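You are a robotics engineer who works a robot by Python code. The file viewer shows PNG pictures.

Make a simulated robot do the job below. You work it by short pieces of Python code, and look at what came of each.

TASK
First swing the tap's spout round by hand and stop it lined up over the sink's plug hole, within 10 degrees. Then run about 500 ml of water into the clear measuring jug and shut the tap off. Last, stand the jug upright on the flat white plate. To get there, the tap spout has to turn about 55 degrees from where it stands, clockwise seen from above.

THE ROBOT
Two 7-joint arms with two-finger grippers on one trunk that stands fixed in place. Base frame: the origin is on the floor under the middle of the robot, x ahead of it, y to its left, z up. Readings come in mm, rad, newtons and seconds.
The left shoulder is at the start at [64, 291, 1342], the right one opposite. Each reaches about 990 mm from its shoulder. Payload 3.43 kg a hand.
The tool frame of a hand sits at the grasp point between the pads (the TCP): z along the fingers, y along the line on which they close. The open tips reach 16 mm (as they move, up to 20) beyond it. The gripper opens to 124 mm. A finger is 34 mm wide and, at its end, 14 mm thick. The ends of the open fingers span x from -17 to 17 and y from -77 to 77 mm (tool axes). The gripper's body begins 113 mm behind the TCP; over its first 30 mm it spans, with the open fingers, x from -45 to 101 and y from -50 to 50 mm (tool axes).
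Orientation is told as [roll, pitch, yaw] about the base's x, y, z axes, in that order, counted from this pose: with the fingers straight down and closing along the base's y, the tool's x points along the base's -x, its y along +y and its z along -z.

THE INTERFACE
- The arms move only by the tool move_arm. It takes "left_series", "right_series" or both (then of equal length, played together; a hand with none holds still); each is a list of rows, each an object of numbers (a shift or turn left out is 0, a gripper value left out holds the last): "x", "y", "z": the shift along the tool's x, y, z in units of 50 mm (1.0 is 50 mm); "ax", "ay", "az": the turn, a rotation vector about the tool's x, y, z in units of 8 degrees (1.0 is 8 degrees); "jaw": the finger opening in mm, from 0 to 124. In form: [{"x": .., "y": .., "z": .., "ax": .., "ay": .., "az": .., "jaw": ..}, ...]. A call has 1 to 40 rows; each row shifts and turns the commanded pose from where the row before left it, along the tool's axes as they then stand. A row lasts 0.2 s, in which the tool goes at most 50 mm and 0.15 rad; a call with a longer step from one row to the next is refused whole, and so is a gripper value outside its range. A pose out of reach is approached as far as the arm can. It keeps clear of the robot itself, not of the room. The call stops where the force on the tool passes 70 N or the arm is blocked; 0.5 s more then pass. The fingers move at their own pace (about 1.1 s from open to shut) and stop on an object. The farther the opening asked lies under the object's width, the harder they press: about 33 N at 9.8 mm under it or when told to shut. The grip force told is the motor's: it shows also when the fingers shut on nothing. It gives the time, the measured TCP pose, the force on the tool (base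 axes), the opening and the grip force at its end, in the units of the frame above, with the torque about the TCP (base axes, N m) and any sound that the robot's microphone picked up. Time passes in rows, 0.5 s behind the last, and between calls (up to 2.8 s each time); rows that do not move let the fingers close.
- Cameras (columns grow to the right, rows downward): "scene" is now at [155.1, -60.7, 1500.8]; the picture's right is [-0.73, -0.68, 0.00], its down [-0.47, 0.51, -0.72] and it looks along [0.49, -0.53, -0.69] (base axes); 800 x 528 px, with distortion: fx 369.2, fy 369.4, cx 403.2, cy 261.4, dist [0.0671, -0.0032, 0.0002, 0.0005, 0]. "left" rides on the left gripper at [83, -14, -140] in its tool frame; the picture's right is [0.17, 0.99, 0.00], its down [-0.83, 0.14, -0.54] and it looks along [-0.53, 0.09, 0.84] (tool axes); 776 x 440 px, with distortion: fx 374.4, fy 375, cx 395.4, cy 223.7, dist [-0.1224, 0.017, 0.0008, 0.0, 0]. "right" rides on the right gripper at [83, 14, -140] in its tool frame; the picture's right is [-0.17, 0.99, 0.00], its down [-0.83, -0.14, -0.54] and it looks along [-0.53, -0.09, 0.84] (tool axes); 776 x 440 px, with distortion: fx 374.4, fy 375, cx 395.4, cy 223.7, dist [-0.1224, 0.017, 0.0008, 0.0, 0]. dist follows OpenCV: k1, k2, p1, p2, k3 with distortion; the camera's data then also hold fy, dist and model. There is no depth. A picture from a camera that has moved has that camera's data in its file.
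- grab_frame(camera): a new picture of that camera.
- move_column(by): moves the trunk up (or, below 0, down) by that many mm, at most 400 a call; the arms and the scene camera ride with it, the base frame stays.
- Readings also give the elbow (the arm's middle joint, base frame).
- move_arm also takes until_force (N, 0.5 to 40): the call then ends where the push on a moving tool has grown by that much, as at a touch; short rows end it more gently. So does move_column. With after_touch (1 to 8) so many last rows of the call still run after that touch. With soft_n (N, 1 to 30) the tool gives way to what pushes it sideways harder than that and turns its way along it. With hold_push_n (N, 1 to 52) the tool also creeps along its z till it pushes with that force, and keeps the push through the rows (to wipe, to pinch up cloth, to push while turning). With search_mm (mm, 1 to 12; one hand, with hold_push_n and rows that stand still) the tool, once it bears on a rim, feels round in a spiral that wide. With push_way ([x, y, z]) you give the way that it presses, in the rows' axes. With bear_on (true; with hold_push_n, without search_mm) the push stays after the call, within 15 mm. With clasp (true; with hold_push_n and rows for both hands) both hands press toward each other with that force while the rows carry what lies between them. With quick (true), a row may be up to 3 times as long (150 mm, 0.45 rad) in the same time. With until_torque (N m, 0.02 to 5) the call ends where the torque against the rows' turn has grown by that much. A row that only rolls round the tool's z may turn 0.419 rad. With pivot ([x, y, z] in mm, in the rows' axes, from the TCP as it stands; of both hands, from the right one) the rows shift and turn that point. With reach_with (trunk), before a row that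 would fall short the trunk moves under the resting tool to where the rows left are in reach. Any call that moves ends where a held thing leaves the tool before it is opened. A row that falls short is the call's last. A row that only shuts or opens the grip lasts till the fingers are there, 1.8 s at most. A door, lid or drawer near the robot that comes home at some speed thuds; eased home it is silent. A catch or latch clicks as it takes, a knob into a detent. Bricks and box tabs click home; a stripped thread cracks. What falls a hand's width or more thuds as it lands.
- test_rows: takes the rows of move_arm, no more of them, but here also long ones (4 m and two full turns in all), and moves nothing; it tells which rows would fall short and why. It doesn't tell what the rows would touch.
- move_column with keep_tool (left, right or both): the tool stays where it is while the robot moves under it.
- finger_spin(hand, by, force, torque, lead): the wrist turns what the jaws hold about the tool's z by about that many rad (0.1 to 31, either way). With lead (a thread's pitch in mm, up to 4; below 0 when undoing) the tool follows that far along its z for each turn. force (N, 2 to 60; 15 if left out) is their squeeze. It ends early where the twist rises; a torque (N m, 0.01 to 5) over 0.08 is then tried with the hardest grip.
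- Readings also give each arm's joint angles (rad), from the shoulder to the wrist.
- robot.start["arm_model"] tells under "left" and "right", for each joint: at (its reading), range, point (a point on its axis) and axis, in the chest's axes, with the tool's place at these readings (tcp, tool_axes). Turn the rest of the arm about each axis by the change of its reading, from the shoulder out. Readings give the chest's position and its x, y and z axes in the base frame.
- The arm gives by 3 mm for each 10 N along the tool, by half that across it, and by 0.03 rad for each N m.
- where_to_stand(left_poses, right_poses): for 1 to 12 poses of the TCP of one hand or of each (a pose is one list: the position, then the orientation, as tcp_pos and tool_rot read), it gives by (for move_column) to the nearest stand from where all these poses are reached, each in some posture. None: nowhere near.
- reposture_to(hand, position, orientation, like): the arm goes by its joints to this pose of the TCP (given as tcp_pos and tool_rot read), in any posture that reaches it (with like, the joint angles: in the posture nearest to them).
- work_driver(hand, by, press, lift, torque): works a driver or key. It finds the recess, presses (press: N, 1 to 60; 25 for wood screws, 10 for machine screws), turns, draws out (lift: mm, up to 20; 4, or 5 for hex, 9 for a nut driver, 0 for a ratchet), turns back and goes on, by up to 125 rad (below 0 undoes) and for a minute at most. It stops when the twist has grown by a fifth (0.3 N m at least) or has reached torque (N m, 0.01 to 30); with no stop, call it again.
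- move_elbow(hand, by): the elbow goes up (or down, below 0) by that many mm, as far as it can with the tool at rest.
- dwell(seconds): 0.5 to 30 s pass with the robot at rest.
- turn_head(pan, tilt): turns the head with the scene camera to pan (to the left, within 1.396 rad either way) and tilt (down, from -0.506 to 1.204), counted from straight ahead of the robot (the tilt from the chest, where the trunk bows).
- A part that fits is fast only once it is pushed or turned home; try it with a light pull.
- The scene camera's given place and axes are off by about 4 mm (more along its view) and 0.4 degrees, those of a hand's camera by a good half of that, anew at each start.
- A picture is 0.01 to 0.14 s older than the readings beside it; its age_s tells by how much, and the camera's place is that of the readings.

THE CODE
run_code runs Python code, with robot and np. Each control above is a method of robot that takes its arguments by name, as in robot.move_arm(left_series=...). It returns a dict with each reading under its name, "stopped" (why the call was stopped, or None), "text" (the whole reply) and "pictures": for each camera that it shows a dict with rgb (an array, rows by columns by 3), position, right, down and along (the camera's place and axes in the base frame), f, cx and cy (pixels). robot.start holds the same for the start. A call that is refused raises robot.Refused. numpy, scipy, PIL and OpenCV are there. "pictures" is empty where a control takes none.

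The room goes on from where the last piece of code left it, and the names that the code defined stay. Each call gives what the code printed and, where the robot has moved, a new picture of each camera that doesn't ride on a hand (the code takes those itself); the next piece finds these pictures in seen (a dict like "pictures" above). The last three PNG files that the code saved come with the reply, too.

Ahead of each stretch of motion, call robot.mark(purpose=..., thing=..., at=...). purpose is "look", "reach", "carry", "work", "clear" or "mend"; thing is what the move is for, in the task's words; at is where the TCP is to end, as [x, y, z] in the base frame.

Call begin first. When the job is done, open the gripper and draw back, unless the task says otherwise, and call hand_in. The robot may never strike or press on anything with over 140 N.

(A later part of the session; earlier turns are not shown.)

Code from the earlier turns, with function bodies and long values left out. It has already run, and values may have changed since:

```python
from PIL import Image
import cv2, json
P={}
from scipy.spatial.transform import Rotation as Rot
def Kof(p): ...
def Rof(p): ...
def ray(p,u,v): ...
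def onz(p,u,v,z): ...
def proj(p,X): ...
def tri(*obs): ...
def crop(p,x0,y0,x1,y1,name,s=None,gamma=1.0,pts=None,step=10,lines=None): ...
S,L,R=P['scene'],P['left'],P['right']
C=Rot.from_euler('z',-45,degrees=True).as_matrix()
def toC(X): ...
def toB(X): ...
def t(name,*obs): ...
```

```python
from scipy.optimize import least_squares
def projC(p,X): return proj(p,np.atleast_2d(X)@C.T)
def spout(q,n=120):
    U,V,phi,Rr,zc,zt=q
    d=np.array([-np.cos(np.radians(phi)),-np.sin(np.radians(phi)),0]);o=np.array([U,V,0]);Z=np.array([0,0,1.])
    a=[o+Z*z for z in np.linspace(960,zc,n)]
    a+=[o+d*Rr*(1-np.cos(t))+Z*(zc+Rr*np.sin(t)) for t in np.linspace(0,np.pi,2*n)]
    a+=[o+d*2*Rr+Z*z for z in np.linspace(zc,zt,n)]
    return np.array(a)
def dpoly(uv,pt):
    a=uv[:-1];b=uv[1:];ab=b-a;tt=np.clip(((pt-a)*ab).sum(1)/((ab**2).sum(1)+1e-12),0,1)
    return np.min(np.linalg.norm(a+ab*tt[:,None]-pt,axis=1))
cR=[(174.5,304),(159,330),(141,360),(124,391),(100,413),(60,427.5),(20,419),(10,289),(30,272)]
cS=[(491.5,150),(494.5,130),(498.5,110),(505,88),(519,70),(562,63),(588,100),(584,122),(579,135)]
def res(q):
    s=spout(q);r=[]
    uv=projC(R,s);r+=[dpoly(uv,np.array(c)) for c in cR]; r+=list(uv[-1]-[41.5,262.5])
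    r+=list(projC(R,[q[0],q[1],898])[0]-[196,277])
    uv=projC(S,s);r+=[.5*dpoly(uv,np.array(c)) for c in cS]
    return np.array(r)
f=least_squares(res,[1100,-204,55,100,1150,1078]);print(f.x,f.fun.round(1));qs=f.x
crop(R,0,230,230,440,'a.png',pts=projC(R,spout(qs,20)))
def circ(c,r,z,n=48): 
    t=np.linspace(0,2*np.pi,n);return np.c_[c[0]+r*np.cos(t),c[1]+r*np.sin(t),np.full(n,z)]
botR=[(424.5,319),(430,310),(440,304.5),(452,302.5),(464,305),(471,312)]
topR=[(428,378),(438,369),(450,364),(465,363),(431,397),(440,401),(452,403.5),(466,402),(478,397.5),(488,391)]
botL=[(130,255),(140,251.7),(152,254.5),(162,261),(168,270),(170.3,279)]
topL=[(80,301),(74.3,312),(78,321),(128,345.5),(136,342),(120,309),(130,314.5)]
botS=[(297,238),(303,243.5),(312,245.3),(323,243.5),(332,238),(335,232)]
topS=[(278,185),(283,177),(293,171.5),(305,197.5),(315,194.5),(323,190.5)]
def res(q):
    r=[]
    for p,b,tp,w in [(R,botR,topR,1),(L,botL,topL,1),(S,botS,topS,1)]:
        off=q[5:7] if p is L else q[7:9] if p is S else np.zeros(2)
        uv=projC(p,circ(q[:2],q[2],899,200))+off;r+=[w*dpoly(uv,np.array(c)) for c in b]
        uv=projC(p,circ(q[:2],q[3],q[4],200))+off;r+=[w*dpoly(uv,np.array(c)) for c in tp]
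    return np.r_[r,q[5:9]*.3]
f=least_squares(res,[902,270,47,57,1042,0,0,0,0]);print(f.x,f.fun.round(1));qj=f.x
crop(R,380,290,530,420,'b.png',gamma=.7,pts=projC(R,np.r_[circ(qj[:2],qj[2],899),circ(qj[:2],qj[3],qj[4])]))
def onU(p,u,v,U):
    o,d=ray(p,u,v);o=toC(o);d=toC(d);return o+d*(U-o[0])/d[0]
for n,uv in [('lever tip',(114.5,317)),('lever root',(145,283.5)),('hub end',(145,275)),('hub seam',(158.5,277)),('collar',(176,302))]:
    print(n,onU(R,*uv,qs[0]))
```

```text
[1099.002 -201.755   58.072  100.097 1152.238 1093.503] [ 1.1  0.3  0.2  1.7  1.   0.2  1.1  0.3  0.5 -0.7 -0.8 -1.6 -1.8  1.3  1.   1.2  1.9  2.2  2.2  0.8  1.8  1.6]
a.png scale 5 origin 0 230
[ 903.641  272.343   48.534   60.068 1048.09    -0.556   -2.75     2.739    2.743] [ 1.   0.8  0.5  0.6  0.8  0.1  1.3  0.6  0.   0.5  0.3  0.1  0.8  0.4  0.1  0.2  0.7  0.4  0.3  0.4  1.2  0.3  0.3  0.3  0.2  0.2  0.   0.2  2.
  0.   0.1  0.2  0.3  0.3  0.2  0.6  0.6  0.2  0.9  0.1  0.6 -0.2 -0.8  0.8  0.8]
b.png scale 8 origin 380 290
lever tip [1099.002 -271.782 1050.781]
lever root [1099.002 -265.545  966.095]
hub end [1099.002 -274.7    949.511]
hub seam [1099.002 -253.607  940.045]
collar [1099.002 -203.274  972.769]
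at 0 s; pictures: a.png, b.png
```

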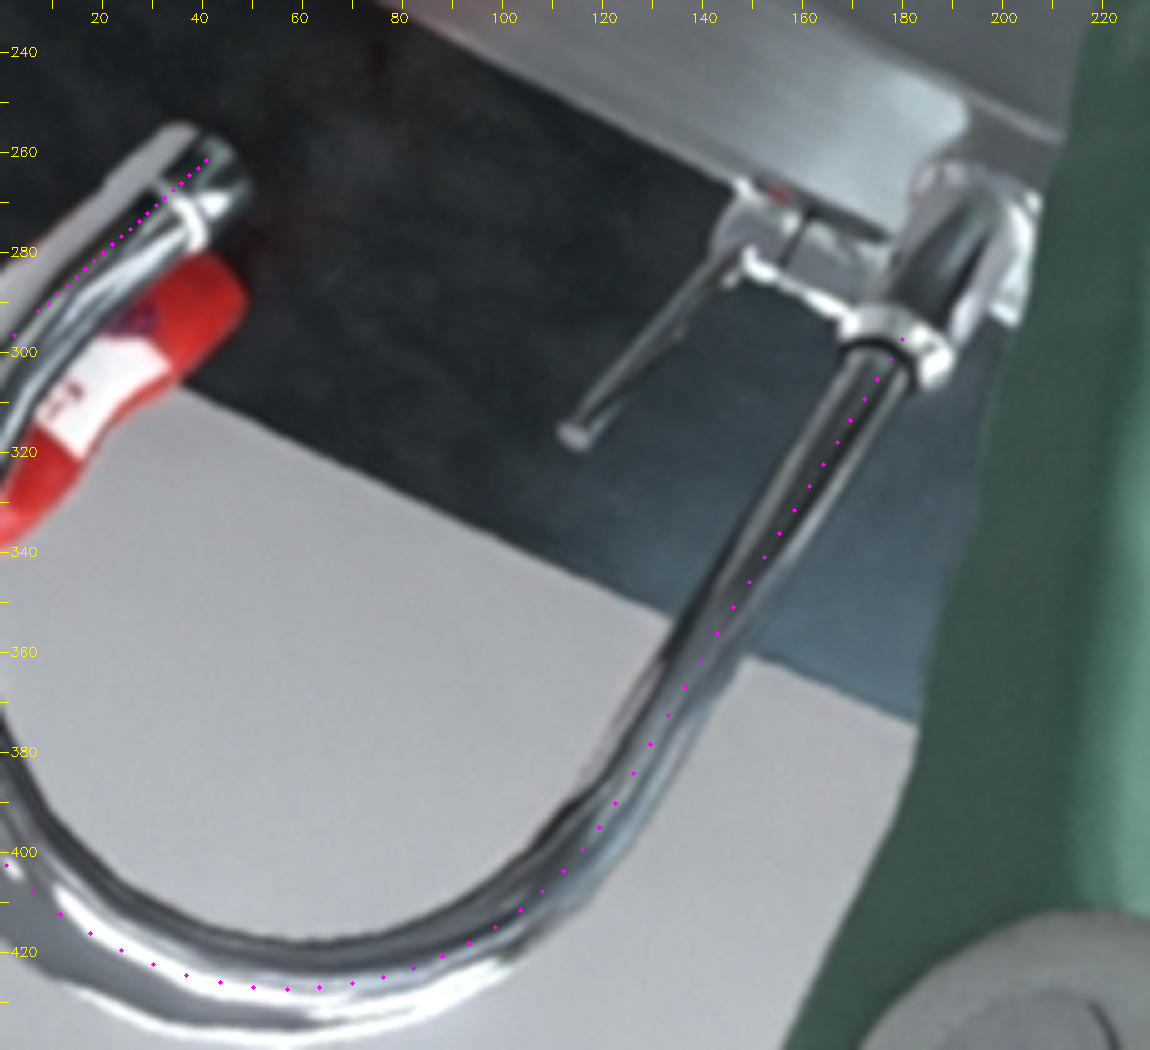

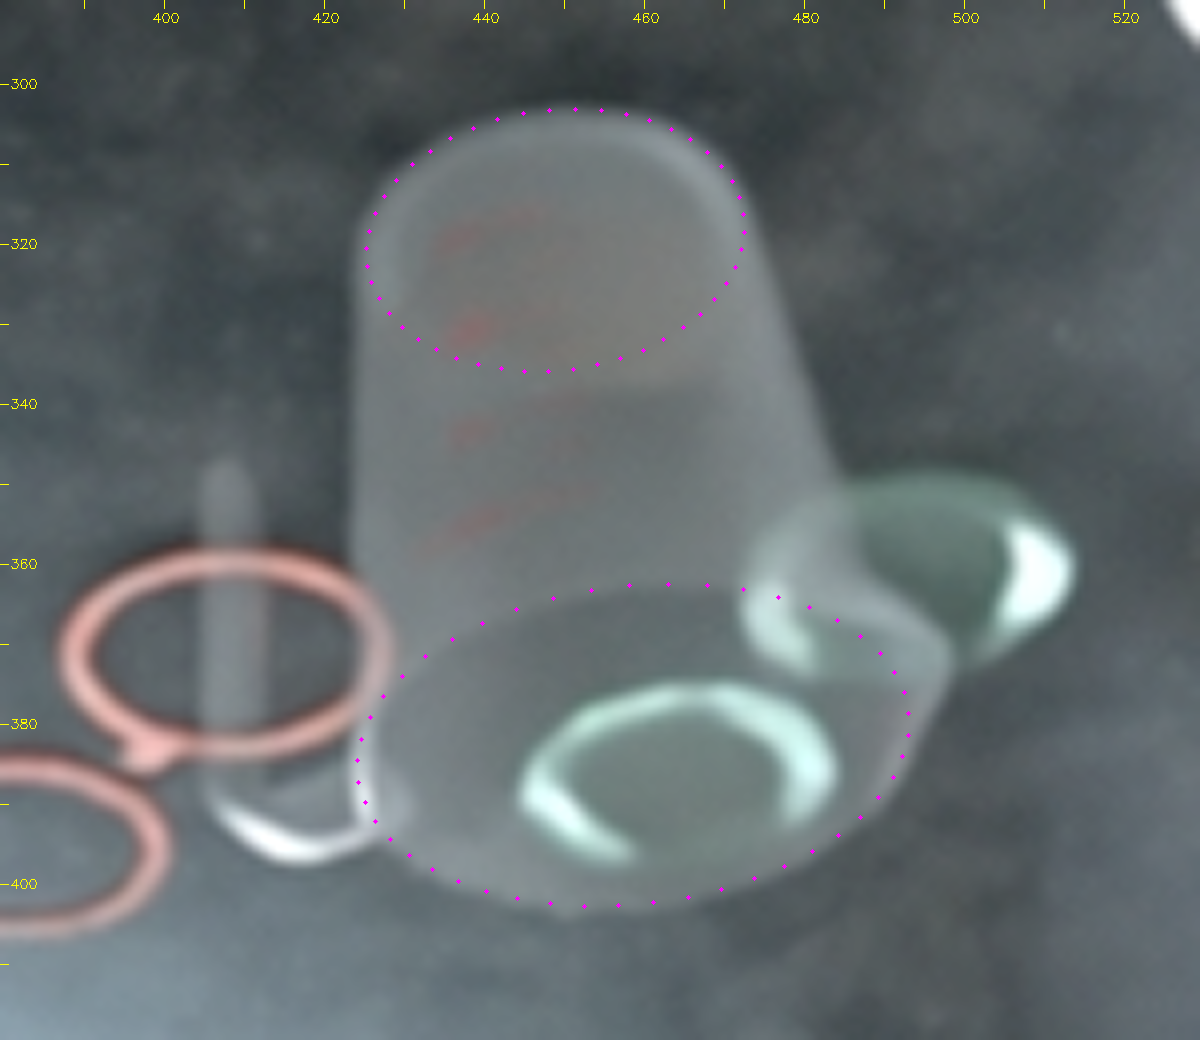

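```python
R0=np.diag([-1.,1,-1])
def rpy2R(r): return Rot.from_euler('xyz',r).as_matrix()@R0
def R2rpy(M): return Rot.from_matrix(M@R0.T).as_euler('xyz')
st=robot.start
Rt=rpy2R(st['right_tool_rot']);pt=np.array(st['right_tcp_pos'])
for uv in [(1093,392),(1088,490),(1110,490),(1122,560),(1133,640),(1140,750),(1100,285),(1160,340),(1215,520),(1260,680),(1195,830),(500,440),(541,568),(510,572),(507,680),(500,800),(490,380)]:
    o,d=ray(R,uv[0]/2,uv[1]/2);o=Rt.T@(o-pt);d=Rt.T@d
    print(uv,(o+d*(13-o[0])/d[0]).round(0),(o+d*(-13-o[0])/d[0]).round(0))
def ori(head,pitch,roll=0):
    # tool axes in counter frame; roll 0 = camera below/behind, 180 = camera on top
    h,p=np.radians([head,pitch])
    z=np.array([np.cos(h)*np.cos(p),np.sin(h)*np.cos(p),-np.sin(p)]);y=np.array([-np.sin(h),np.cos(h),0]);x=np.cross(y,z)
    return np.c_[x,y,z]@Rot.from_euler('z',roll,degrees=True).as_matrix()
def poseB(p,M): return [float(a) for a in np.r_[toB(p),R2rpy(C@M)]]
cands={
'spout0':([993,-372,1140],ori(10,10)),
'spout0 top':([993,-372,1140],ori(10,10,180)),
'spout0 arc':([1008,-346,1223],ori(58,50)),
'jug':([903,272,985],ori(15,45)),
'jug top':([903,272,985],ori(15,45,180)),
'sink':([899,-202,800],ori(0,45)),
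'sink top':([899,-202,800],ori(0,45,180)),
'lever front':([1099,-270,1030],ori(0,30)),
'lever front top':([1099,-270,1030],ori(0,30,180)),
'lever side':([1099,-270,1030],ori(70,45)),
'lever down':([1099,-270,1030],ori(90,80)),
'plate':([645,370,990],ori(50,45)),
'plate top':([645,370,990],ori(50,45,180))}
for k,(p,M) in cands.items():
    r=robot.where_to_stand(right_poses=[poseB(p,M)]);print(k,r['text'])
```

```text
(1093, 392) [ 13.  58. -26.] [-13.  74.  17.]
(1088, 490) [ 13.  48. -53.] [-13.  60. -20.]
(1110, 490) [ 13.  51. -54.] [-13.  64. -21.]
(1122, 560) [ 13.  47. -68.] [-13.  59. -41.]
(1133, 640) [ 13.  44. -81.] [-13.  55. -60.]
(1140, 750) [ 13.  40. -96.] [-13.  49. -79.]
(1100, 285) [13. 75. 20.] [-13.  98.  80.]
(1160, 340) [ 13.  77. -10.] [-13. 100.  38.]
(1215, 520) [ 13.  62. -63.] [-13.  80. -35.]
(1260, 680) [ 13.  55. -90.] [-13.  70. -71.]
(1195, 830) [  13.   42. -105.] [-13.  51. -92.]
(500, 440) [ 13. -57. -12.] [-13. -84.  36.]
(541, 568) [ 13. -35. -54.] [-13. -54. -23.]
(510, 572) [ 13. -40. -54.] [-13. -61. -23.]
(507, 680) [ 13. -34. -76.] [-13. -52. -53.]
(500, 800) [ 13. -29. -94.] [-13. -46. -77.]
(490, 380) [ 13. -70.  19.] [ -13. -102.   78.]
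spout0 by: 0.0
spout0 top by: 0.0
spout0 arc by: None
jug by: -200.0
jug top by: -200.0
sink by: -100.0
sink top by: -100.0
lever front by: -200.0
lever front top by: -200.0
lever side by: None
lever down by: None
plate by: 0.0
plate top by: 0.0
at 0 s; pictures: scene
```

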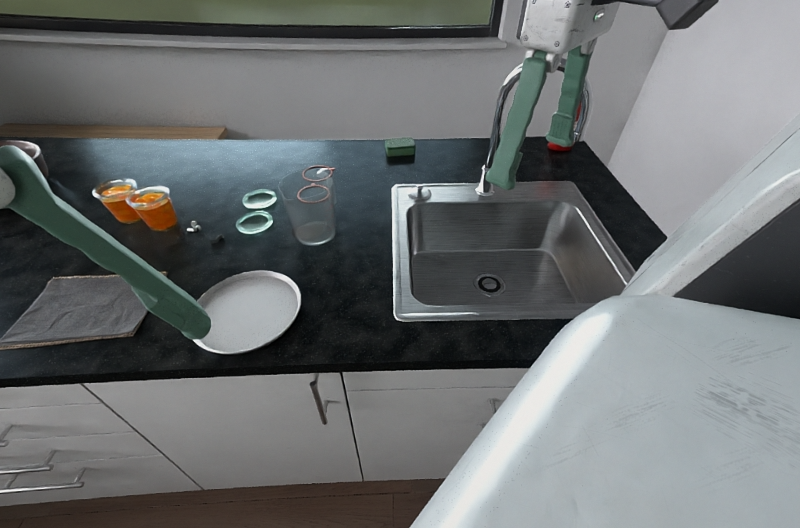

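```python
def rimpose(c,al,z,lean=0,flip=False):
    a=np.radians(al);er=np.array([np.cos(a),np.sin(a),0]);et=np.array([-np.sin(a),np.cos(a),0]);tp=np.radians(4.4)
    up=np.array([0,0,np.cos(tp)])+er*np.sin(tp);n=er*np.cos(tp)-np.array([0,0,np.sin(tp)])
    zz=-(up*np.cos(np.radians(lean))+et*np.sin(np.radians(lean)));y=n if flip else -n
    return np.r_[c,z]+er*57,np.c_[np.cross(y,zz),y,zz]
cands={}
for al,lean in [(215,0),(240,-10),(260,-20),(280,-30)]:
    cands['rim%d %d'%(al,lean)]=rimpose([903,272],al,1026,lean)
for pit in [10,20,30,35,40,45,55]:
    for roll in [0,180]:
        cands['handle %d %d'%(pit,roll)]=([985,229,990],ori(63,pit,roll))
for hd,pit in [(0,0),(0,45),(0,55),(0,65),(20,30),(30,20),(30,40),(45,10),(45,30)]:
    cands['lever %d %d'%(hd,pit)]=([1099,-270,1030],ori(hd,pit,90))
for k,(p,M) in cands.items():
    r=robot.where_to_stand(right_poses=[poseB(p,M)]);print(k,r['text'],(np.array(p)-245*M[:,2]).round(0))
```

```text
rim215 0 by: -100.0 [ 841.  229. 1270.]
rim240 -10 by: -100.0 [ 828.  228. 1267.]
rim260 -20 by: -200.0 [ 808.  213. 1256.]
rim280 -30 by: -200.0 [ 795.  179. 1238.]
handle 10 0 by: -300.0 [ 875.   14. 1033.]
handle 10 180 by: -300.0 [ 875.   14. 1033.]
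handle 20 0 by: -400.0 [ 880.   24. 1074.]
handle 20 180 by: -400.0 [ 880.   24. 1074.]
handle 30 0 by: -300.0 [ 889.   40. 1112.]
handle 30 180 by: -300.0 [ 889.   40. 1112.]
handle 35 0 by: -300.0 [ 894.   50. 1131.]
handle 35 180 by: -300.0 [ 894.   50. 1131.]
handle 40 0 by: -300.0 [ 900.   62. 1147.]
handle 40 180 by: -300.0 [ 900.   62. 1147.]
handle 45 0 by: -300.0 [ 906.   75. 1163.]
handle 45 180 by: -300.0 [ 906.   75. 1163.]
handle 55 0 by: -300.0 [ 921.  104. 1191.]
handle 55 180 by: -300.0 [ 921.  104. 1191.]
lever 0 0 by: -300.0 [ 854. -270. 1030.]
lever 0 45 by: -200.0 [ 926. -270. 1203.]
lever 0 55 by: -100.0 [ 958. -270. 1231.]
lever 0 65 by: None [ 995. -270. 1252.]
lever 20 30 by: -200.0 [ 900. -343. 1152.]
lever 30 20 by: -200.0 [ 900. -385. 1114.]
lever 30 40 by: -200.0 [ 936. -364. 1187.]
lever 45 10 by: None [ 928. -441. 1073.]
lever 45 30 by: None [ 949. -420. 1152.]
at 0 s; pictures: scene
```

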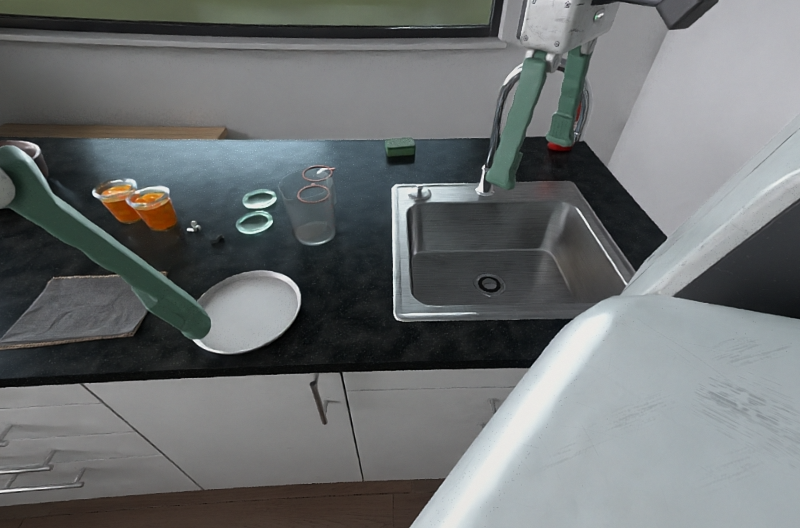

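```python
from scipy.spatial.transform import Slerp
from scipy.interpolate import PchipInterpolator, CubicSpline
AM=st['arm_model']['right'];q0=np.array(AM['at']);rng=np.array(AM['range'])
def fk(q,s):
    Rr=np.eye(3);tt=np.zeros(3);pts=[]
    for i in range(7):
        a=np.array(AM['axis'][i]);p=np.array(AM['point'][i]);pts.append(Rr@p+tt)
        Ri=Rot.from_rotvec(a/np.linalg.norm(a)*(q[i]-q0[i])).as_matrix();tt=Rr@(p-Ri@p)+tt;Rr=Rr@Ri
    Ch=np.array(s['chest axes']).T;cp=np.array(s['chest position'])
    w=lambda x:toC(Ch@x+cp)
    return w(Rr@np.array(AM['tcp'])+tt),C.T@Ch@Rr@np.array(AM['tool_axes']).T,np.array([w(x) for x in pts])
def ik(p,M,s,qi,w=3):
    def f(q):
        a,B,_=fk(q,s);return np.r_[a-p,200*Rot.from_matrix(B.T@M).as_rotvec(),w*(q-qi)]
    r=least_squares(f,np.clip(qi,rng[:,0]+.011,rng[:,1]-.011),bounds=(rng[:,0]+.01,rng[:,1]-.01),xtol=1e-5,ftol=1e-5);return r.x,np.linalg.norm(r.fun[:6])
def cur(s): return toC(s['right_tcp_pos']),C.T@rpy2R(s['right_tool_rot'])
def rows_from(poses,p,M,jaws=None):
    out=[]
    for i,(a,B) in enumerate(poses):
        d=M.T@(np.array(a)-p)/50;w=np.degrees(Rot.from_matrix(M.T@B).as_rotvec())/8
        r=dict(zip(['x','y','z','ax','ay','az'],[float(v) for v in np.r_[d,w]]))
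        if jaws is not None and jaws[i] is not None: r['jaw']=float(jaws[i])
        out.append(r);p,M=np.array(a,float),B
    return out
def path(wps,v=35,w=0.12,ease=2.0):
    # smooth path through (p,M) waypoints, eased at both ends
    ps=np.array([a for a,_ in wps],float);Rs=Rot.from_matrix([B for _,B in wps])
    seg=[max(np.linalg.norm(ps[i+1]-ps[i])/v,(Rs[i].inv()*Rs[i+1]).magnitude()/w,1e-3) for i in range(len(ps)-1)]
    T=np.r_[0,np.cumsum(seg)];fp=PchipInterpolator(T,ps);fr=Slerp(T,Rs)
    tt=np.linspace(0,T[-1],600);pp=fp(tt);rr=fr(tt)
    c=np.r_[0,np.cumsum(np.maximum(np.linalg.norm(np.diff(pp,axis=0),axis=1)/v,(rr[:-1].inv()*rr[1:]).magnitude()/w))]
    n=1
    while True:
        k=np.arange(n)+.5;sp=np.minimum(1,np.minimum(k+.25,n-k+.25)/(ease+.25)) if ease else np.ones(n)
        if sp.sum()>=c[-1]-1e-6: break
        n+=1
    ts=np.clip(np.interp(np.cumsum(sp)/sp.sum()*c[-1],c,tt),0,T[-1])
    return [(fp(x),fr(x).as_matrix()) for x in ts]
def sim(poses,s,every=3):
    q=np.array(s['right_joint angles'])
    for i,(a,B) in enumerate(poses):
        q,e=ik(a,B,s,q)
        if i%every==0 or i==len(poses)-1:
            pts=fk(q,s)[2];print(i,np.round(a),'q',q.round(2),'err %.1f'%e,'elb',pts[3].round(),'wr',pts[5].round(),'cam',(a+B@[100,14,-150]).round())
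    return q
def show(s):
    global last
    last=s;p,M=cur(s);z=M[:,2]
    print('t',s['clock'],'stopped',s['stopped'],'| C',p.round(1),'head %.1f pitch %.1f ytilt %.1f'%(np.degrees(np.arctan2(z[1],z[0])),np.degrees(np.arcsin(-z[2])),np.degrees(np.arcsin(M[2,1]))),'F',toC(s['right_ft_force']).round(2),'T',toC(s['right_ft_torque']).round(2),'w',s['right_width'],s['right_finger_force'],'elb',toC(s['right_elbow']).round(),'q',s['right_joint angles'],'chest',s.get('chest position'))
    ex={k:v for k,v in s.items() if k not in st}
    if ex: print(ex)
show(st);print(fk(np.array(st['right_joint angles']),st))
allp=[([993,-372,1135],ori(30,10,180)),([899,-202,1135],ori(-25,10,180)),([985,229,990],ori(63,42,180)),([985,229,1020],ori(63,42,180)),([880,-295,808],ori(0,42,180)),([1099,-270,1035],ori(10,30,180)),([720,317,1000],ori(55,42,180))]
print(robot.where_to_stand(right_poses=[poseB(*a) for a in allp])['text'])
p,M=cur(st)
for sg in [1,-1]:
    ps=path([(p,M),([720,-290,1220],ori(37,50,90*sg)),([907,-421,1152],ori(30,10,180))])
    sim(ps,st);print(robot.test_rows(right_series=rows_from(ps,p,M))['text'])
ps=path([(p,M),([907,-421,1152],ori(30,10,0))]);sim(ps,st);print(robot.test_rows(right_series=rows_from(ps,p,M))['text'])
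for uv in [(669,29),(688,27),(718,3),(657,8),(610,3)]:
    o,d=ray(S,*uv);o=Rt.T@(o-pt);d=Rt.T@d;print(uv,(o+d*(35-o[1])/d[1]).round(0),(o+d*(-7-o[1])/d[1]).round(0))
```

```text
t 0.0 stopped None | C [ 567.6 -105.3 1291.9] head -161.6 pitch 89.9 ytilt 0.1 F [0.42 0.14 0.4 ] T [-0.01 -0.   -0.02] w 123.9 0.0 elb [ 439. -365. 1608.] q [0.586, 2.306, 0.215, 2.222, -1.368, 0.812, 2.323] chest [46.0, -0.8, 1350.6]
(array([ 567.908, -104.985, 1292.213]), array([[-0.706, -0.708, -0.001],
       [-0.708,  0.706,  0.001],
       [ 0.   ,  0.002, -1.   ]]), array([[ 198.911, -107.826, 1342.678],
       [ 251.884, -160.778, 1342.678],
       [ 302.691, -231.08 , 1418.863],
       [ 439.234, -370.566, 1607.272],
       [ 510.086, -103.387, 1592.611],
       [ 568.288, -105.189, 1537.269],
       [ 568.207, -105.139, 1482.265]]))
by: -200.0
0 [ 570. -110. 1290.] q [ 0.61  2.29  0.19  2.22 -1.38  0.8   2.34] err 0.0 elb [ 439. -379. 1601.] wr [ 571. -114. 1535.] cam [ 488. -170. 1439.]
3 [ 595. -147. 1277.] q [ 0.89  2.14 -0.04  2.2  -1.45  0.7   2.48] err 0.0 elb [ 434. -438. 1540.] wr [ 587. -184. 1519.] cam [ 494. -200. 1417.]
6 [ 623. -185. 1263.] q [ 1.25  2.12 -0.4   2.17 -1.42  0.61  2.64] err 0.0 elb [ 404. -483. 1491.] wr [ 595. -253. 1497.] cam [ 506. -224. 1395.]
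9 [ 653. -221. 1249.] q [ 1.5   2.18 -0.71  2.15 -1.31  0.51  2.82] err 0.0 elb [ 364. -512. 1458.] wr [ 597. -311. 1470.] cam [ 525. -241. 1375.]
12 [ 684. -255. 1235.] q [ 1.91  2.14 -0.96  2.1  -1.44  0.34  2.99] err 0.4 elb [ 363. -529. 1374.] wr [ 595. -355. 1441.] cam [ 552. -252. 1358.]
15 [ 717. -287. 1221.] q [ 2.25  2.18 -1.2   1.98 -1.46  0.22  2.99] err 26.8 elb [ 352. -531. 1302.] wr [ 605. -411. 1401.] cam [ 588. -261. 1345.]
18 [ 751. -317. 1207.] q [ 2.49  2.2  -1.36  1.75 -1.46  0.24  2.99] err 34.5 elb [ 358. -520. 1249.] wr [ 632. -472. 1355.] cam [ 633. -304. 1344.]
21 [ 787. -346. 1194.] q [ 2.7   2.2  -1.48  1.48 -1.46  0.28  2.99] err 43.1 elb [ 377. -502. 1213.] wr [ 659. -525. 1303.] cam [ 679. -354. 1338.]
24 [ 825. -372. 1180.] q [ 2.88  2.16 -1.56  1.16 -1.46  0.32  2.99] err 52.6 elb [ 408. -482. 1195.] wr [ 688. -566. 1246.] cam [ 722. -405. 1325.]
27 [ 864. -397. 1166.] q [ 2.96  1.99 -1.69  0.65 -1.46  0.49  2.99] err 59.3 elb [ 461. -467. 1234.] wr [ 725. -599. 1200.] cam [ 763. -453. 1305.]
30 [ 902. -419. 1154.] q [ 2.96  1.78 -1.9   0.17 -1.46  0.77  2.99] err 65.7 elb [ 508. -446. 1294.] wr [ 724. -621. 1191.] cam [ 797. -494. 1280.]
31 [ 907. -421. 1152.] q [ 2.96  1.78 -1.86  0.15 -1.46  0.73  2.99] err 69.1 elb [ 508. -446. 1296.] wr [ 722. -623. 1192.] cam [ 801. -498. 1277.]
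right hand would fall short: row 14, 15, 16, 17, 18, 19, 20, 21, 22, 23, 24, 25, 26, 27, 28, 29, 30, 31, 32 (row 14: joint 5, 7 at its end (1 is at the shoulder); short by 6.0 mm and 0.07 rad; another posture of the arm reaches the last pose; with reach_with the robot looks for a place from which the rows are in reach)
0 [ 571. -111. 1290.] q [ 0.6   2.3   0.2   2.23 -1.37  0.79  2.28] err 0.0 elb [ 438. -375. 1605.] wr [ 567. -110. 1535.] cam [ 490. -174. 1439.]
3 [ 601. -154. 1275.] q [ 0.8   2.23  0.03  2.31 -1.42  0.59  1.93] err 0.0 elb [ 424. -419. 1572.] wr [ 558. -157. 1516.] cam [ 518. -239. 1411.]
6 [ 634. -198. 1258.] q [ 1.13  2.17 -0.28  2.35 -1.42  0.38  1.49] err 0.0 elb [ 398. -471. 1520.] wr [ 555. -218. 1489.] cam [ 559. -306. 1382.]
9 [ 669. -239. 1242.] q [ 1.46  2.23 -0.68  2.31 -1.27  0.23  0.96] err 0.0 elb [ 349. -511. 1474.] wr [ 561. -285. 1457.] cam [ 610. -366. 1356.]
12 [ 705. -276. 1226.] q [ 1.66  2.31 -1.01  2.18 -1.06  0.22  0.38] err 0.0 elb [ 310. -532. 1434.] wr [ 582. -356. 1422.] cam [ 669. -417. 1334.]
15 [ 742. -310. 1211.] q [ 1.74  2.34 -1.2   2.09 -0.88  0.16 -0.08] err 0.0 elb [ 295. -538. 1411.] wr [ 596. -397. 1387.] cam [ 712. -444. 1328.]
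18 [ 781. -341. 1196.] q [ 1.82  2.36 -1.39  2.03 -0.67  0.05 -0.52] err 0.0 elb [ 286. -543. 1386.] wr [ 605. -423. 1345.] cam [ 738. -459. 1326.]
21 [ 821. -370. 1181.] q [ 1.92  2.35 -1.6   1.92 -0.41  0.06 -0.98] err 0.0 elb [ 288. -545. 1357.] wr [ 623. -456. 1297.] cam [ 759. -471. 1318.]
24 [ 863. -397. 1167.] q [ 2.01  2.29 -1.8   1.72 -0.15  0.2  -1.39] err 0.0 elb [ 310. -542. 1328.] wr [ 653. -496. 1245.] cam [ 779. -484. 1301.]
27 [ 902. -419. 1154.] q [ 2.12  2.18 -1.99  1.45  0.07  0.43 -1.68] err 0.0 elb [ 351. -532. 1302.] wr [ 692. -537. 1200.] cam [ 799. -497. 1280.]
28 [ 907. -421. 1152.] q [ 2.14  2.16 -2.01  1.41  0.1   0.46 -1.71] err 0.0 elb [ 357. -530. 1298.] wr [ 698. -542. 1195.] cam [ 801. -498. 1277.]
every row is in reach
0 [ 576. -113. 1289.] q [ 0.63  2.28  0.18  2.23 -1.38  0.77  2.31] err 0.0 elb [ 439. -382. 1598.] wr [ 570. -117. 1534.] cam [ 491. -176. 1435.]
3 [ 642. -174. 1261.] q [ 1.1   2.13 -0.28  2.25 -1.38  0.46  2.14] err 0.0 elb [ 413. -467. 1514.] wr [ 583. -218. 1495.] cam [ 526. -255. 1374.]
6 [ 713. -241. 1232.] q [ 1.53  2.23 -0.89  2.17 -1.07  0.23  1.88] err 0.0 elb [ 346. -518. 1455.] wr [ 600. -320. 1434.] cam [ 572. -332. 1299.]
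9 [ 785. -308. 1202.] q [ 1.8   2.3  -1.35  1.99 -0.7   0.16  1.58] err 0.0 elb [ 310. -540. 1391.] wr [ 625. -412. 1356.] cam [ 630. -399. 1218.]
12 [ 857. -374. 1173.] q [ 2.07  2.27 -1.72  1.7  -0.35  0.28  1.35] err 0.0 elb [ 317. -541. 1318.] wr [ 663. -493. 1264.] cam [ 700. -456. 1135.]
15 [ 907. -421. 1152.] q [ 2.32  2.21 -1.96  1.41 -0.15  0.46  1.27] err 0.0 elb [ 349. -526. 1261.] wr [ 698. -542. 1195.] cam [ 757. -491. 1080.]
every row is in reach
(669, 29) [  91.   35. -132.] [  82.   -7. -124.]
(688, 27) [ 102.   35. -135.] [  95.   -7. -127.]
(718, 3) [ 113.   35. -149.] [ 106.   -7. -143.]
(657, 8) [  77.   35. -144.] [  67.   -7. -137.]
(610, 3) [  43.   35. -144.] [  29.   -7. -137.]
at 0 s; pictures: scene
```

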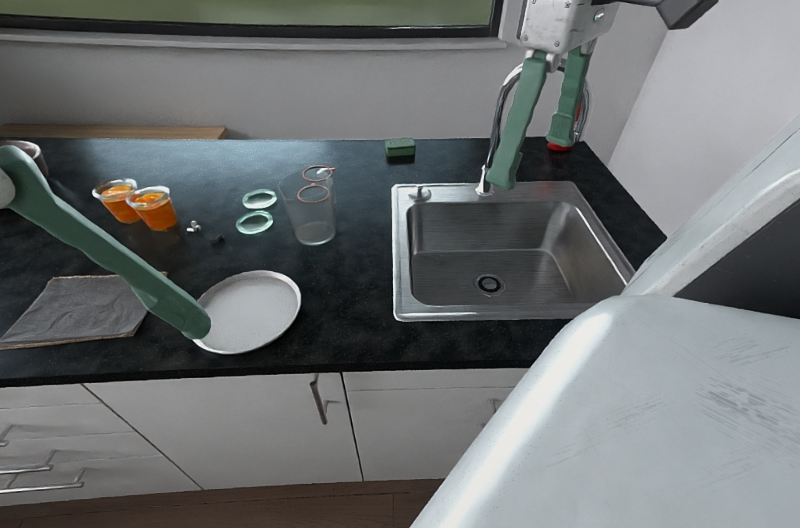

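```python
def go(wps,jaw=None,v=35,w=0.12,ease=2.0,test=True,jawspan=(0,1),**kw):
    p,M=cur(last);ps=path([(p,M)]+list(wps),v,w,ease);n=len(ps);jaws=None
    if jaw is not None:
        j0=min(124,max(0,last['right_width']));jaws=[float(np.interp((i+1)/n,jawspan,[j0,jaw])) for i in range(n)]
    rows=rows_from(ps,p,M,jaws)
    if test:
        tx=robot.test_rows(right_series=rows)['text']
        if 'every row' not in tx: print('NOT MOVED',tx);raise RuntimeError('out of reach')
    s=robot.move_arm(right_series=rows,**kw);print(n,'rows');show(s);return s
def snap(c): return robot.grab_frame(camera=c)['pictures'][c]
def save(p,name,pts=None,gamma=1): crop(p,0,0,p['rgb'].shape[1],p['rgb'].shape[0],name,s=2,pts=pts,step=25,gamma=gamma)
def mark(purpose,thing,p): robot.mark(purpose=purpose,thing=thing,at=[float(a) for a in toB(p)])
Mg=ori(30,20);pg=np.array([993,-372,1148.])
pre=pg-110*Mg[:,2]
mark('reach',"tap's spout",pg)
go([(pre,Mg)],jaw=70,v=40,w=.13)
R1=snap('right');S1=snap('scene')
save(R1,'a.png',pts=projC(R1,spout(qs,10)))
crop(S1,440,40,620,220,'b.png',pts=projC(S1,spout(qs,10)))
```

```text
14 rows
t 3.3 stopped None | C [ 903.3 -421.4 1185.4] head 30.4 pitch 19.9 ytilt -0.3 F [ 0.99  0.71 -0.3 ] T [0.01 0.02 0.  ] w 70.0 0.0 elb [ 355. -535. 1336.] q [1.993, 2.166, -1.717, 1.45, -0.246, 0.431, 1.407] chest [45.9, -0.8, 1350.8]
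{"right joints allow a turn about the tool's z of": [2.094, -5.236]}
a.png scale 2 origin 0 0
b.png scale 6 origin 440 40
at 3 s; pictures: scene, a.png, b.png
```

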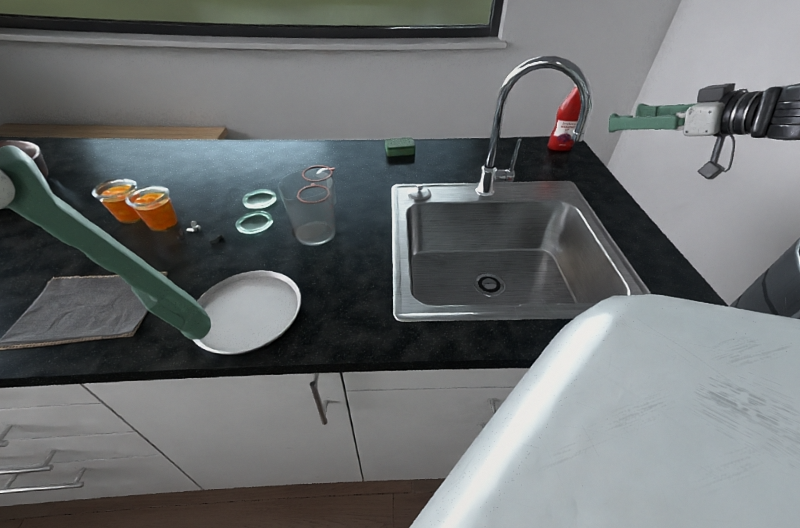

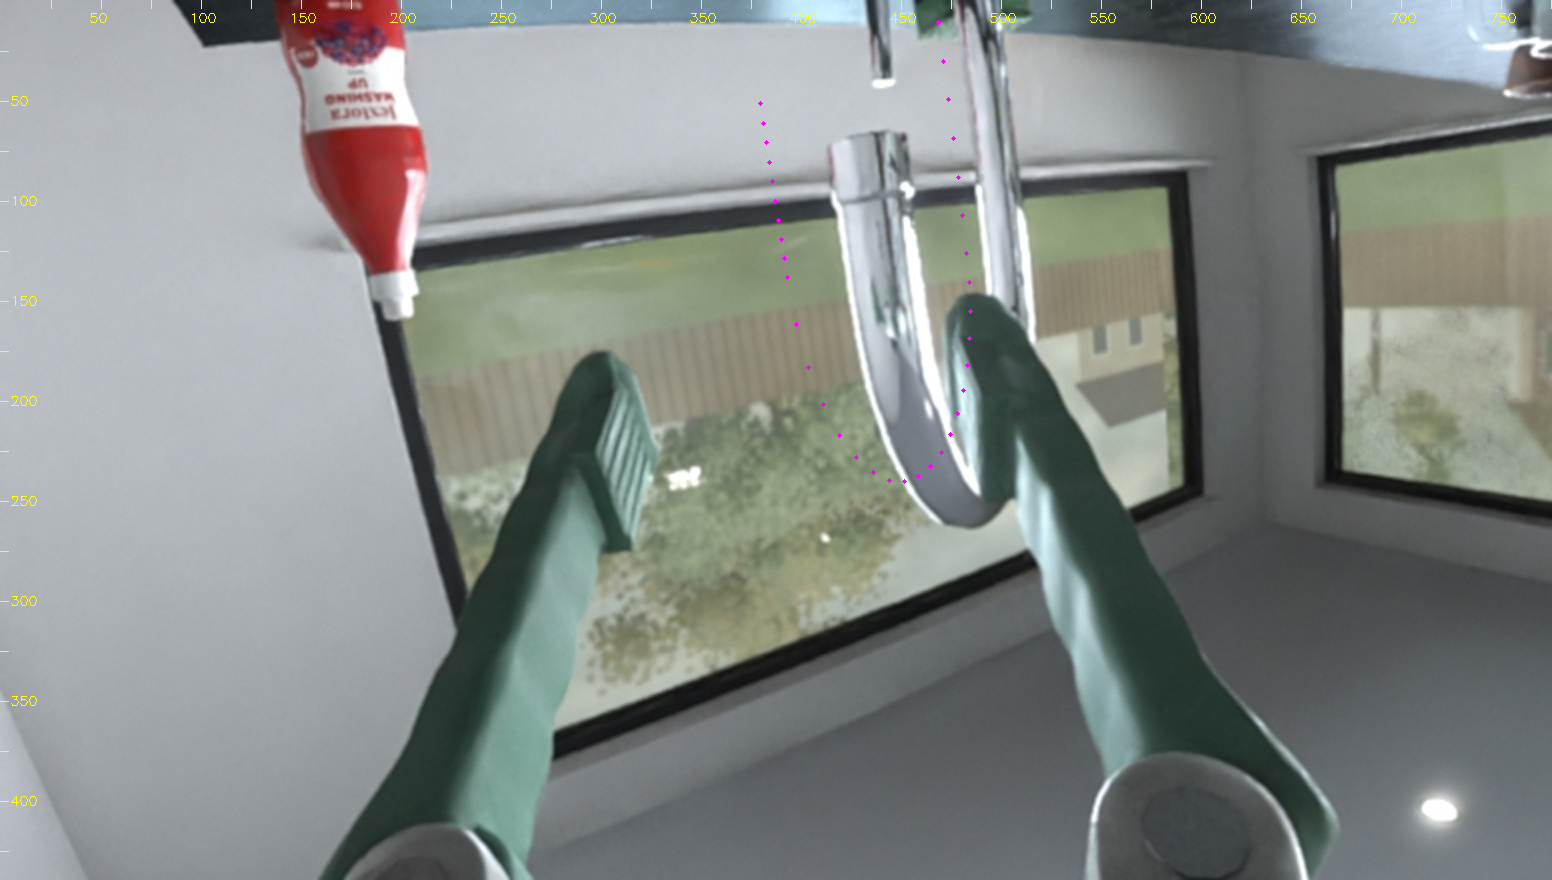

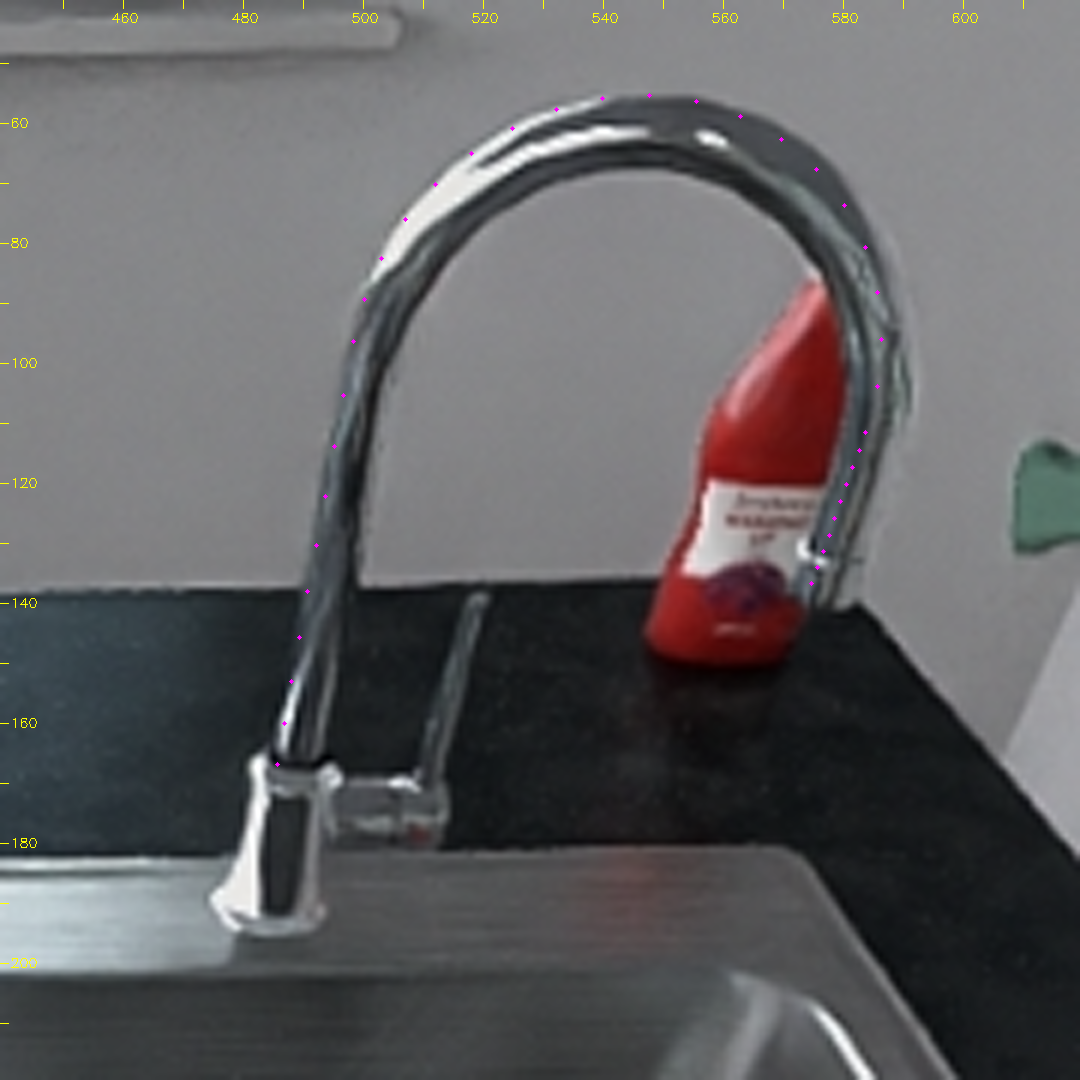

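```python
crop(R1,390,0,560,280,'a.png')
crop(S1,380,170,660,330,'b.png')
crop(R,220,110,480,350,'c.png')
```

```text
a.png scale 3 origin 390 0
b.png scale 5 origin 380 170
c.png scale 4 origin 220 110
at 3 s; pictures: a.png, b.png, c.png
```

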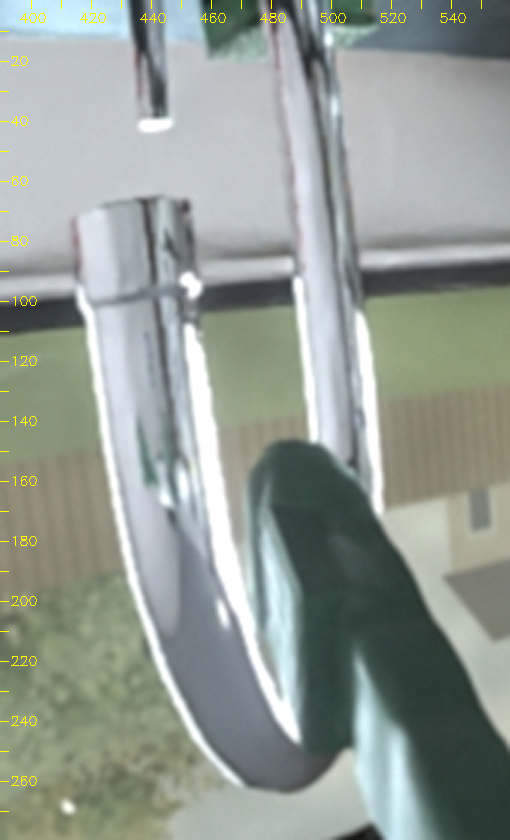

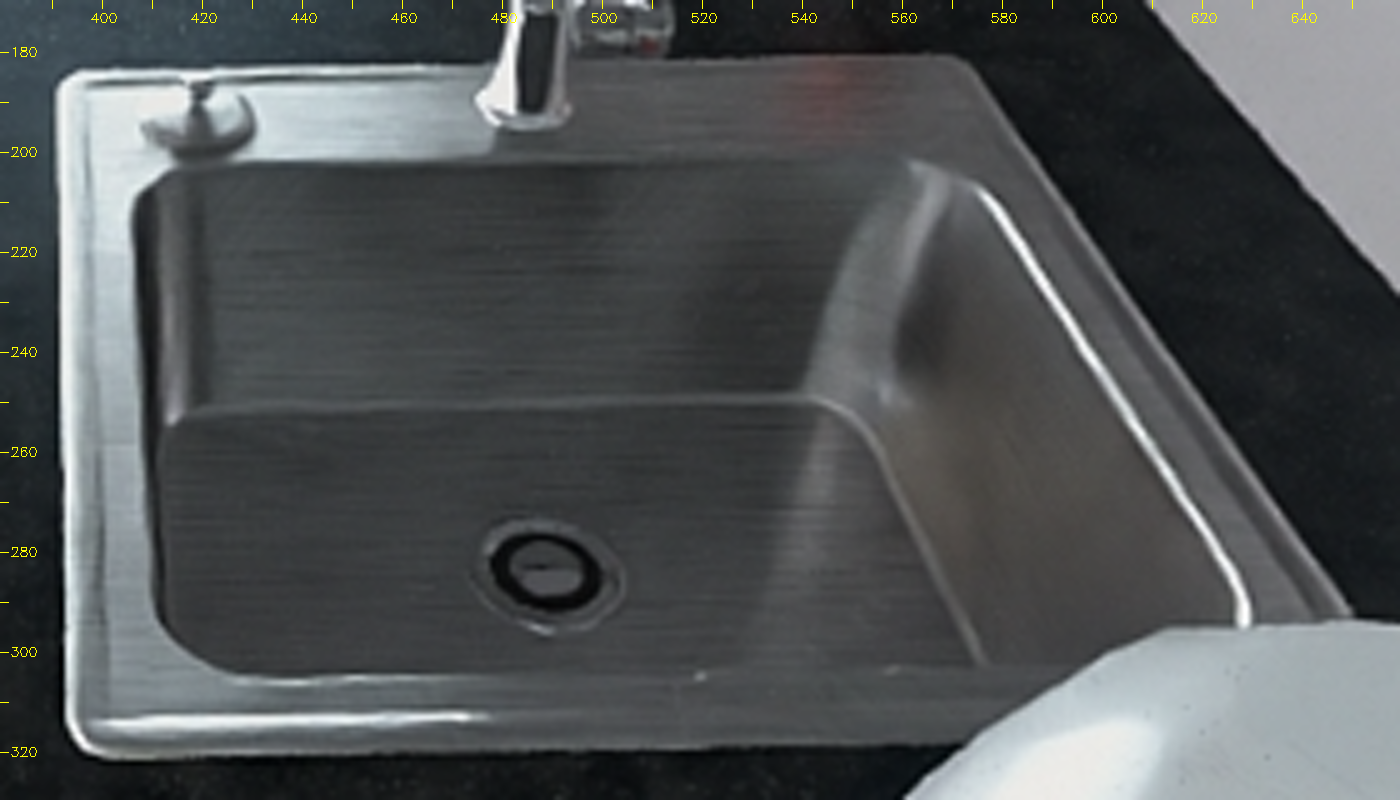

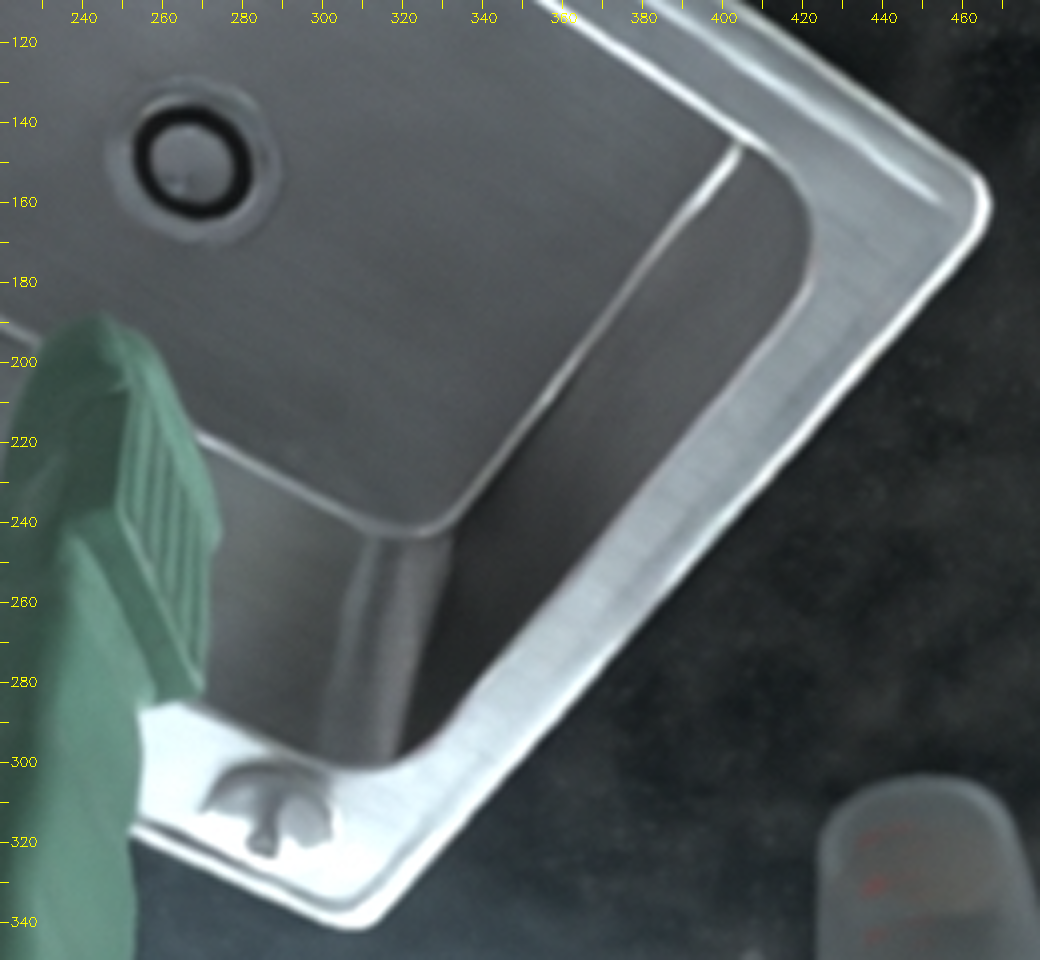

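```python
for p_,n_ in [(S,'scene'),(S1,'scene'),(L,'left'),(R,'right'),(R1,'right')]: p_['name']=n_
def snap(c):
    p=robot.grab_frame(camera=c)['pictures'][c];p['name']=c;return p
CI={'scene':0,'left':1,'right':2}
cal=np.zeros(18)
def cc(p,k=None):
    k=(cal if k is None else k)[6*CI[p['name']]:][:6];M=Rof(p).T;u,_,vt=np.linalg.svd(M);M=u@vt
    q=dict(p);q['position']=p['position']+M@k[:3];M=M@Rot.from_rotvec(np.radians(k[3:])).as_matrix()
    q['right'],q['down'],q['along']=M.T;return q
prior=np.r_[[3,3,5],[.35]*3,[2,2,3],[.2]*3,[2,2,3],[.2]*3]
PTS={'drain':[(S1,488.7,283.7),(L,30.5,63.5),(R,267.6,150.2)],
'ring1':[(S,313,193.5),(L,119,314),(R,407.7,371)],
'ring2':[(S,317,173),(L,99.5,332.7),(R,381,395.5)],
'tab1':[(S,312.7,184),(L,112.5,324),(R,398,383.5)],
'corner1':[(S1,395,319),(L,145,114.5),(R,467.3,161)],
'corner2':[(S1,392.5,185),(L,26.5,256),(R,309.5,342)],
'knob':[(S1,420,186.3),(R,285.3,322.5)],
'levertip':[(S1,519.3,139),(R,114.3,317),(R1,441.3,41.5)],
'reddot':[(S1,509.6,178.5),(R,155.5,268.3)],
'levroot':[(S1,511.3,170),(R,145.5,283)],
'cloth1':[(S,53,277.3),(L,362,380)],
}
cS=[(489.5,164),(492.5,150),(495.5,130),(499,110),(505,89),(520,69.5),(545,61.5),(565,66),(580,81),(586,100),(583.5,120)]
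cR1=[(489.5,3),(495,60),(499.5,100),(504,140),(436.5,102),(441.5,140),(449,180),(461,220)]
def sres(q,k):
    s=spout(q,40);r=[]
    for p,c,tip,base in [(R,cR,(41.5,262.5),None),(S1,cS,(577,139.5),(484.3,190.5)),(R1,cR1,(433.3,69),None)]:
        pp=cc(p,k);uv=projC(pp,s);r+=[sd(uv,np.array(x)) for x in c];r+=list(.5*(uv[-1]-tip))
    return r
def sd(uv,pt):
    a=uv[:-1];ab=uv[1:]-a;l=(ab**2).sum(1);ok=l>1e-9;a=a[ok];ab=ab[ok];l=l[ok]
    tt=np.clip(((pt-a)*ab).sum(1)/l,0,1);dd=a+ab*tt[:,None]-pt;i=np.argmin((dd**2).sum(1))
    return np.linalg.norm(dd[i])*np.sign(ab[i,0]*dd[i,1]-ab[i,1]*dd[i,0])
def res(x):
    k=x[:18];r=list(k/prior*.7)+sres(x[18:24],k)
    for i,(n,ob) in enumerate(PTS.items()):
        for p,u,v in ob: r+=list(projC(cc(p,k),x[24+3*i:27+3*i])[0]-[u,v])
    return np.array(r)
x0=np.r_[cal,qs,np.concatenate([toC(tri(*ob)[0]) for ob in PTS.values()])]
f=least_squares(res,x0);cal=f.x[:18];qs=f.x[18:24];print(cal.reshape(3,6),qs,f.fun.round(1))
for i,n in enumerate(PTS): print(n,f.x[24+3*i:27+3*i].round(1))
print('tip',spout(qs)[-1])
print('tap base',onU(cc(S1),484.3,190.5,qs[0]))
for n,p,pts,z in [('front edge S',S,[(10,379),(200,372),(340,365),(500,360)],897),('front edge R',R,[(380,3),(450,57),(530,124),(745,325)],897),('sink outer S',S1,[(391,200),(392,300),(420,321.3),(540,319),(420,183.3),(550,181),(585,199),(645,285)],899),('inner',S1,[(407,225),(409.5,280),(450,305.5),(560,303.5),(450,202),(530,201),(585,222),(620,275)],899),('floor',S1,[(440,251),(520,249.5),(560,273),(574,298)],716),('floor R',R,[(400,153),(345,220),(280,223),(170,160),(160,120),(195,25)],716)]:
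    print(n,[toC(onz(cc(p),u,v,z))[:2].round(0).tolist() for u,v in pts])
```

```text
[[ 0.19  -1.998 -1.105  0.461 -0.108 -0.249]
 [ 0.208 -0.741 -3.242 -0.157 -0.181 -0.045]
 [ 0.421  1.264  2.685  0.079  0.093  0.087]] [1070.494 -197.573   54.574   95.992 1163.993 1115.726] [ 0.  -0.5 -0.2  0.9 -0.2 -0.5  0.1 -0.3 -0.8 -0.6 -0.6 -0.2  0.1  0.4  0.6  0.3  0.3  0.3 -1.  -0.2  0.3  1.7 -1.4 -0.6  1.2  0.5 -0.3 -0.6 -0.
 -0.3 -0.7  0.   0.2 -0.1  1.   0.3  0.  -0.8 -0.5  0.3 -0.4 -0.   1.2 -0.4 -0.5 -0.2  0.7  0.7 -0.4 -1.1 -0.3 -0.1  0.1  0.3 -0.2  0.4  0.  -0.2
  0.5 -0.1  0.3 -0.   0.1  0.2  0.  -0.  -0.   0.2  0.  -0.2  0.1  0.  -0.   0.3  0.  -0.2 -0.4 -0.7  0.4 -1.2 -0.1  0.6 -0.1  0.2 -0.2  0.2 -0.
 -0.2 -0.  -0.  -0.  -0.   0.2  0.  -0.3  0.4  0.1 -0.3  0.1  0.1  0.   0.1 -1.  -1.1 -0.2 -0.9 -0.1  0.5 -0.4  0.3]
drain [ 865.7 -199.   736.7]
ring1 [1078.3  298.1  907.8]
ring2 [1195.2  303.9  906.8]
tab1 [1128.7  307.1  908.1]
corner1 [618.1  68.8 907.2]
corner2 [1119.8   68.9  906.7]
knob [1058.5   -9.1  939.9]
levertip [1070.  -264.1 1067.7]
reddot [1050.4 -255.9  963.9]
levroot [1074.5 -259.9  979.8]
cloth1 [745.8 785.5 916.4]
tip [ 959.209 -354.013 1115.726]
tap base [1070.494 -197.416  914.436]
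front edge S [[524.0, 723.0], [519.0, 417.0], [522.0, 170.0], [525.0, -125.0]]
front edge R [[518.0, -160.0], [518.0, -46.0], [519.0, 109.0], [523.0, 906.0]]
sink outer S [[1053.0, 74.0], [674.0, 74.0], [616.0, 17.0], [616.0, -226.0], [1141.0, -16.0], [1139.0, -412.0], [1039.0, -479.0], [704.0, -479.0]]
inner [[935.0, 32.0], [732.0, 34.0], [655.0, -49.0], [655.0, -280.0], [1038.0, -95.0], [1035.0, -323.0], [932.0, -439.0], [736.0, -440.0]]
floor [[1033.0, -79.0], [1033.0, -335.0], [925.0, -425.0], [827.0, -430.0]]
floor R [[727.0, 25.0], [929.0, 18.0], [1022.0, -100.0], [1018.0, -370.0], [944.0, -417.0], [735.0, -420.0]]
at 3 s; pictures: none, as the robot has not moved
```

```python
tapC=np.array([qs[0],qs[1],0]);pg=np.r_[spout(qs)[-1][:2],1158];Mg=ori(32,18)
mark('reach',"tap's spout",pg)
go([(pg-48*Mg[:,2],Mg),(pg,Mg)],v=20,jaw=50,jawspan=(.5,1))
R2=snap('right');S2=snap('scene')
save(R2,'a.png',pts=projC(cc(R2),spout(qs,10)))
crop(S2,500,40,680,220,'b.png',pts=projC(cc(S2),np.r_[spout(qs,10),[cur(last)[0]]]))
```

```text
7 rows
t 5.1 stopped None | C [ 960.3 -354.5 1157.5] head 31.7 pitch 18.0 ytilt 0.2 F [-0.21 -0.35 -0.1 ] T [0.02 0.01 0.  ] w 50.3 0.1 elb [ 419. -507. 1314.] q [2.101, 1.993, -1.881, 1.375, -0.138, 0.36, 1.44] chest [46.0, -0.9, 1350.8]
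{"right joints allow a turn about the tool's z of": [2.094, -5.236]}
a.png scale 2 origin 0 0
b.png scale 6 origin 500 40
at 5 s; pictures: scene, a.png, b.png
```

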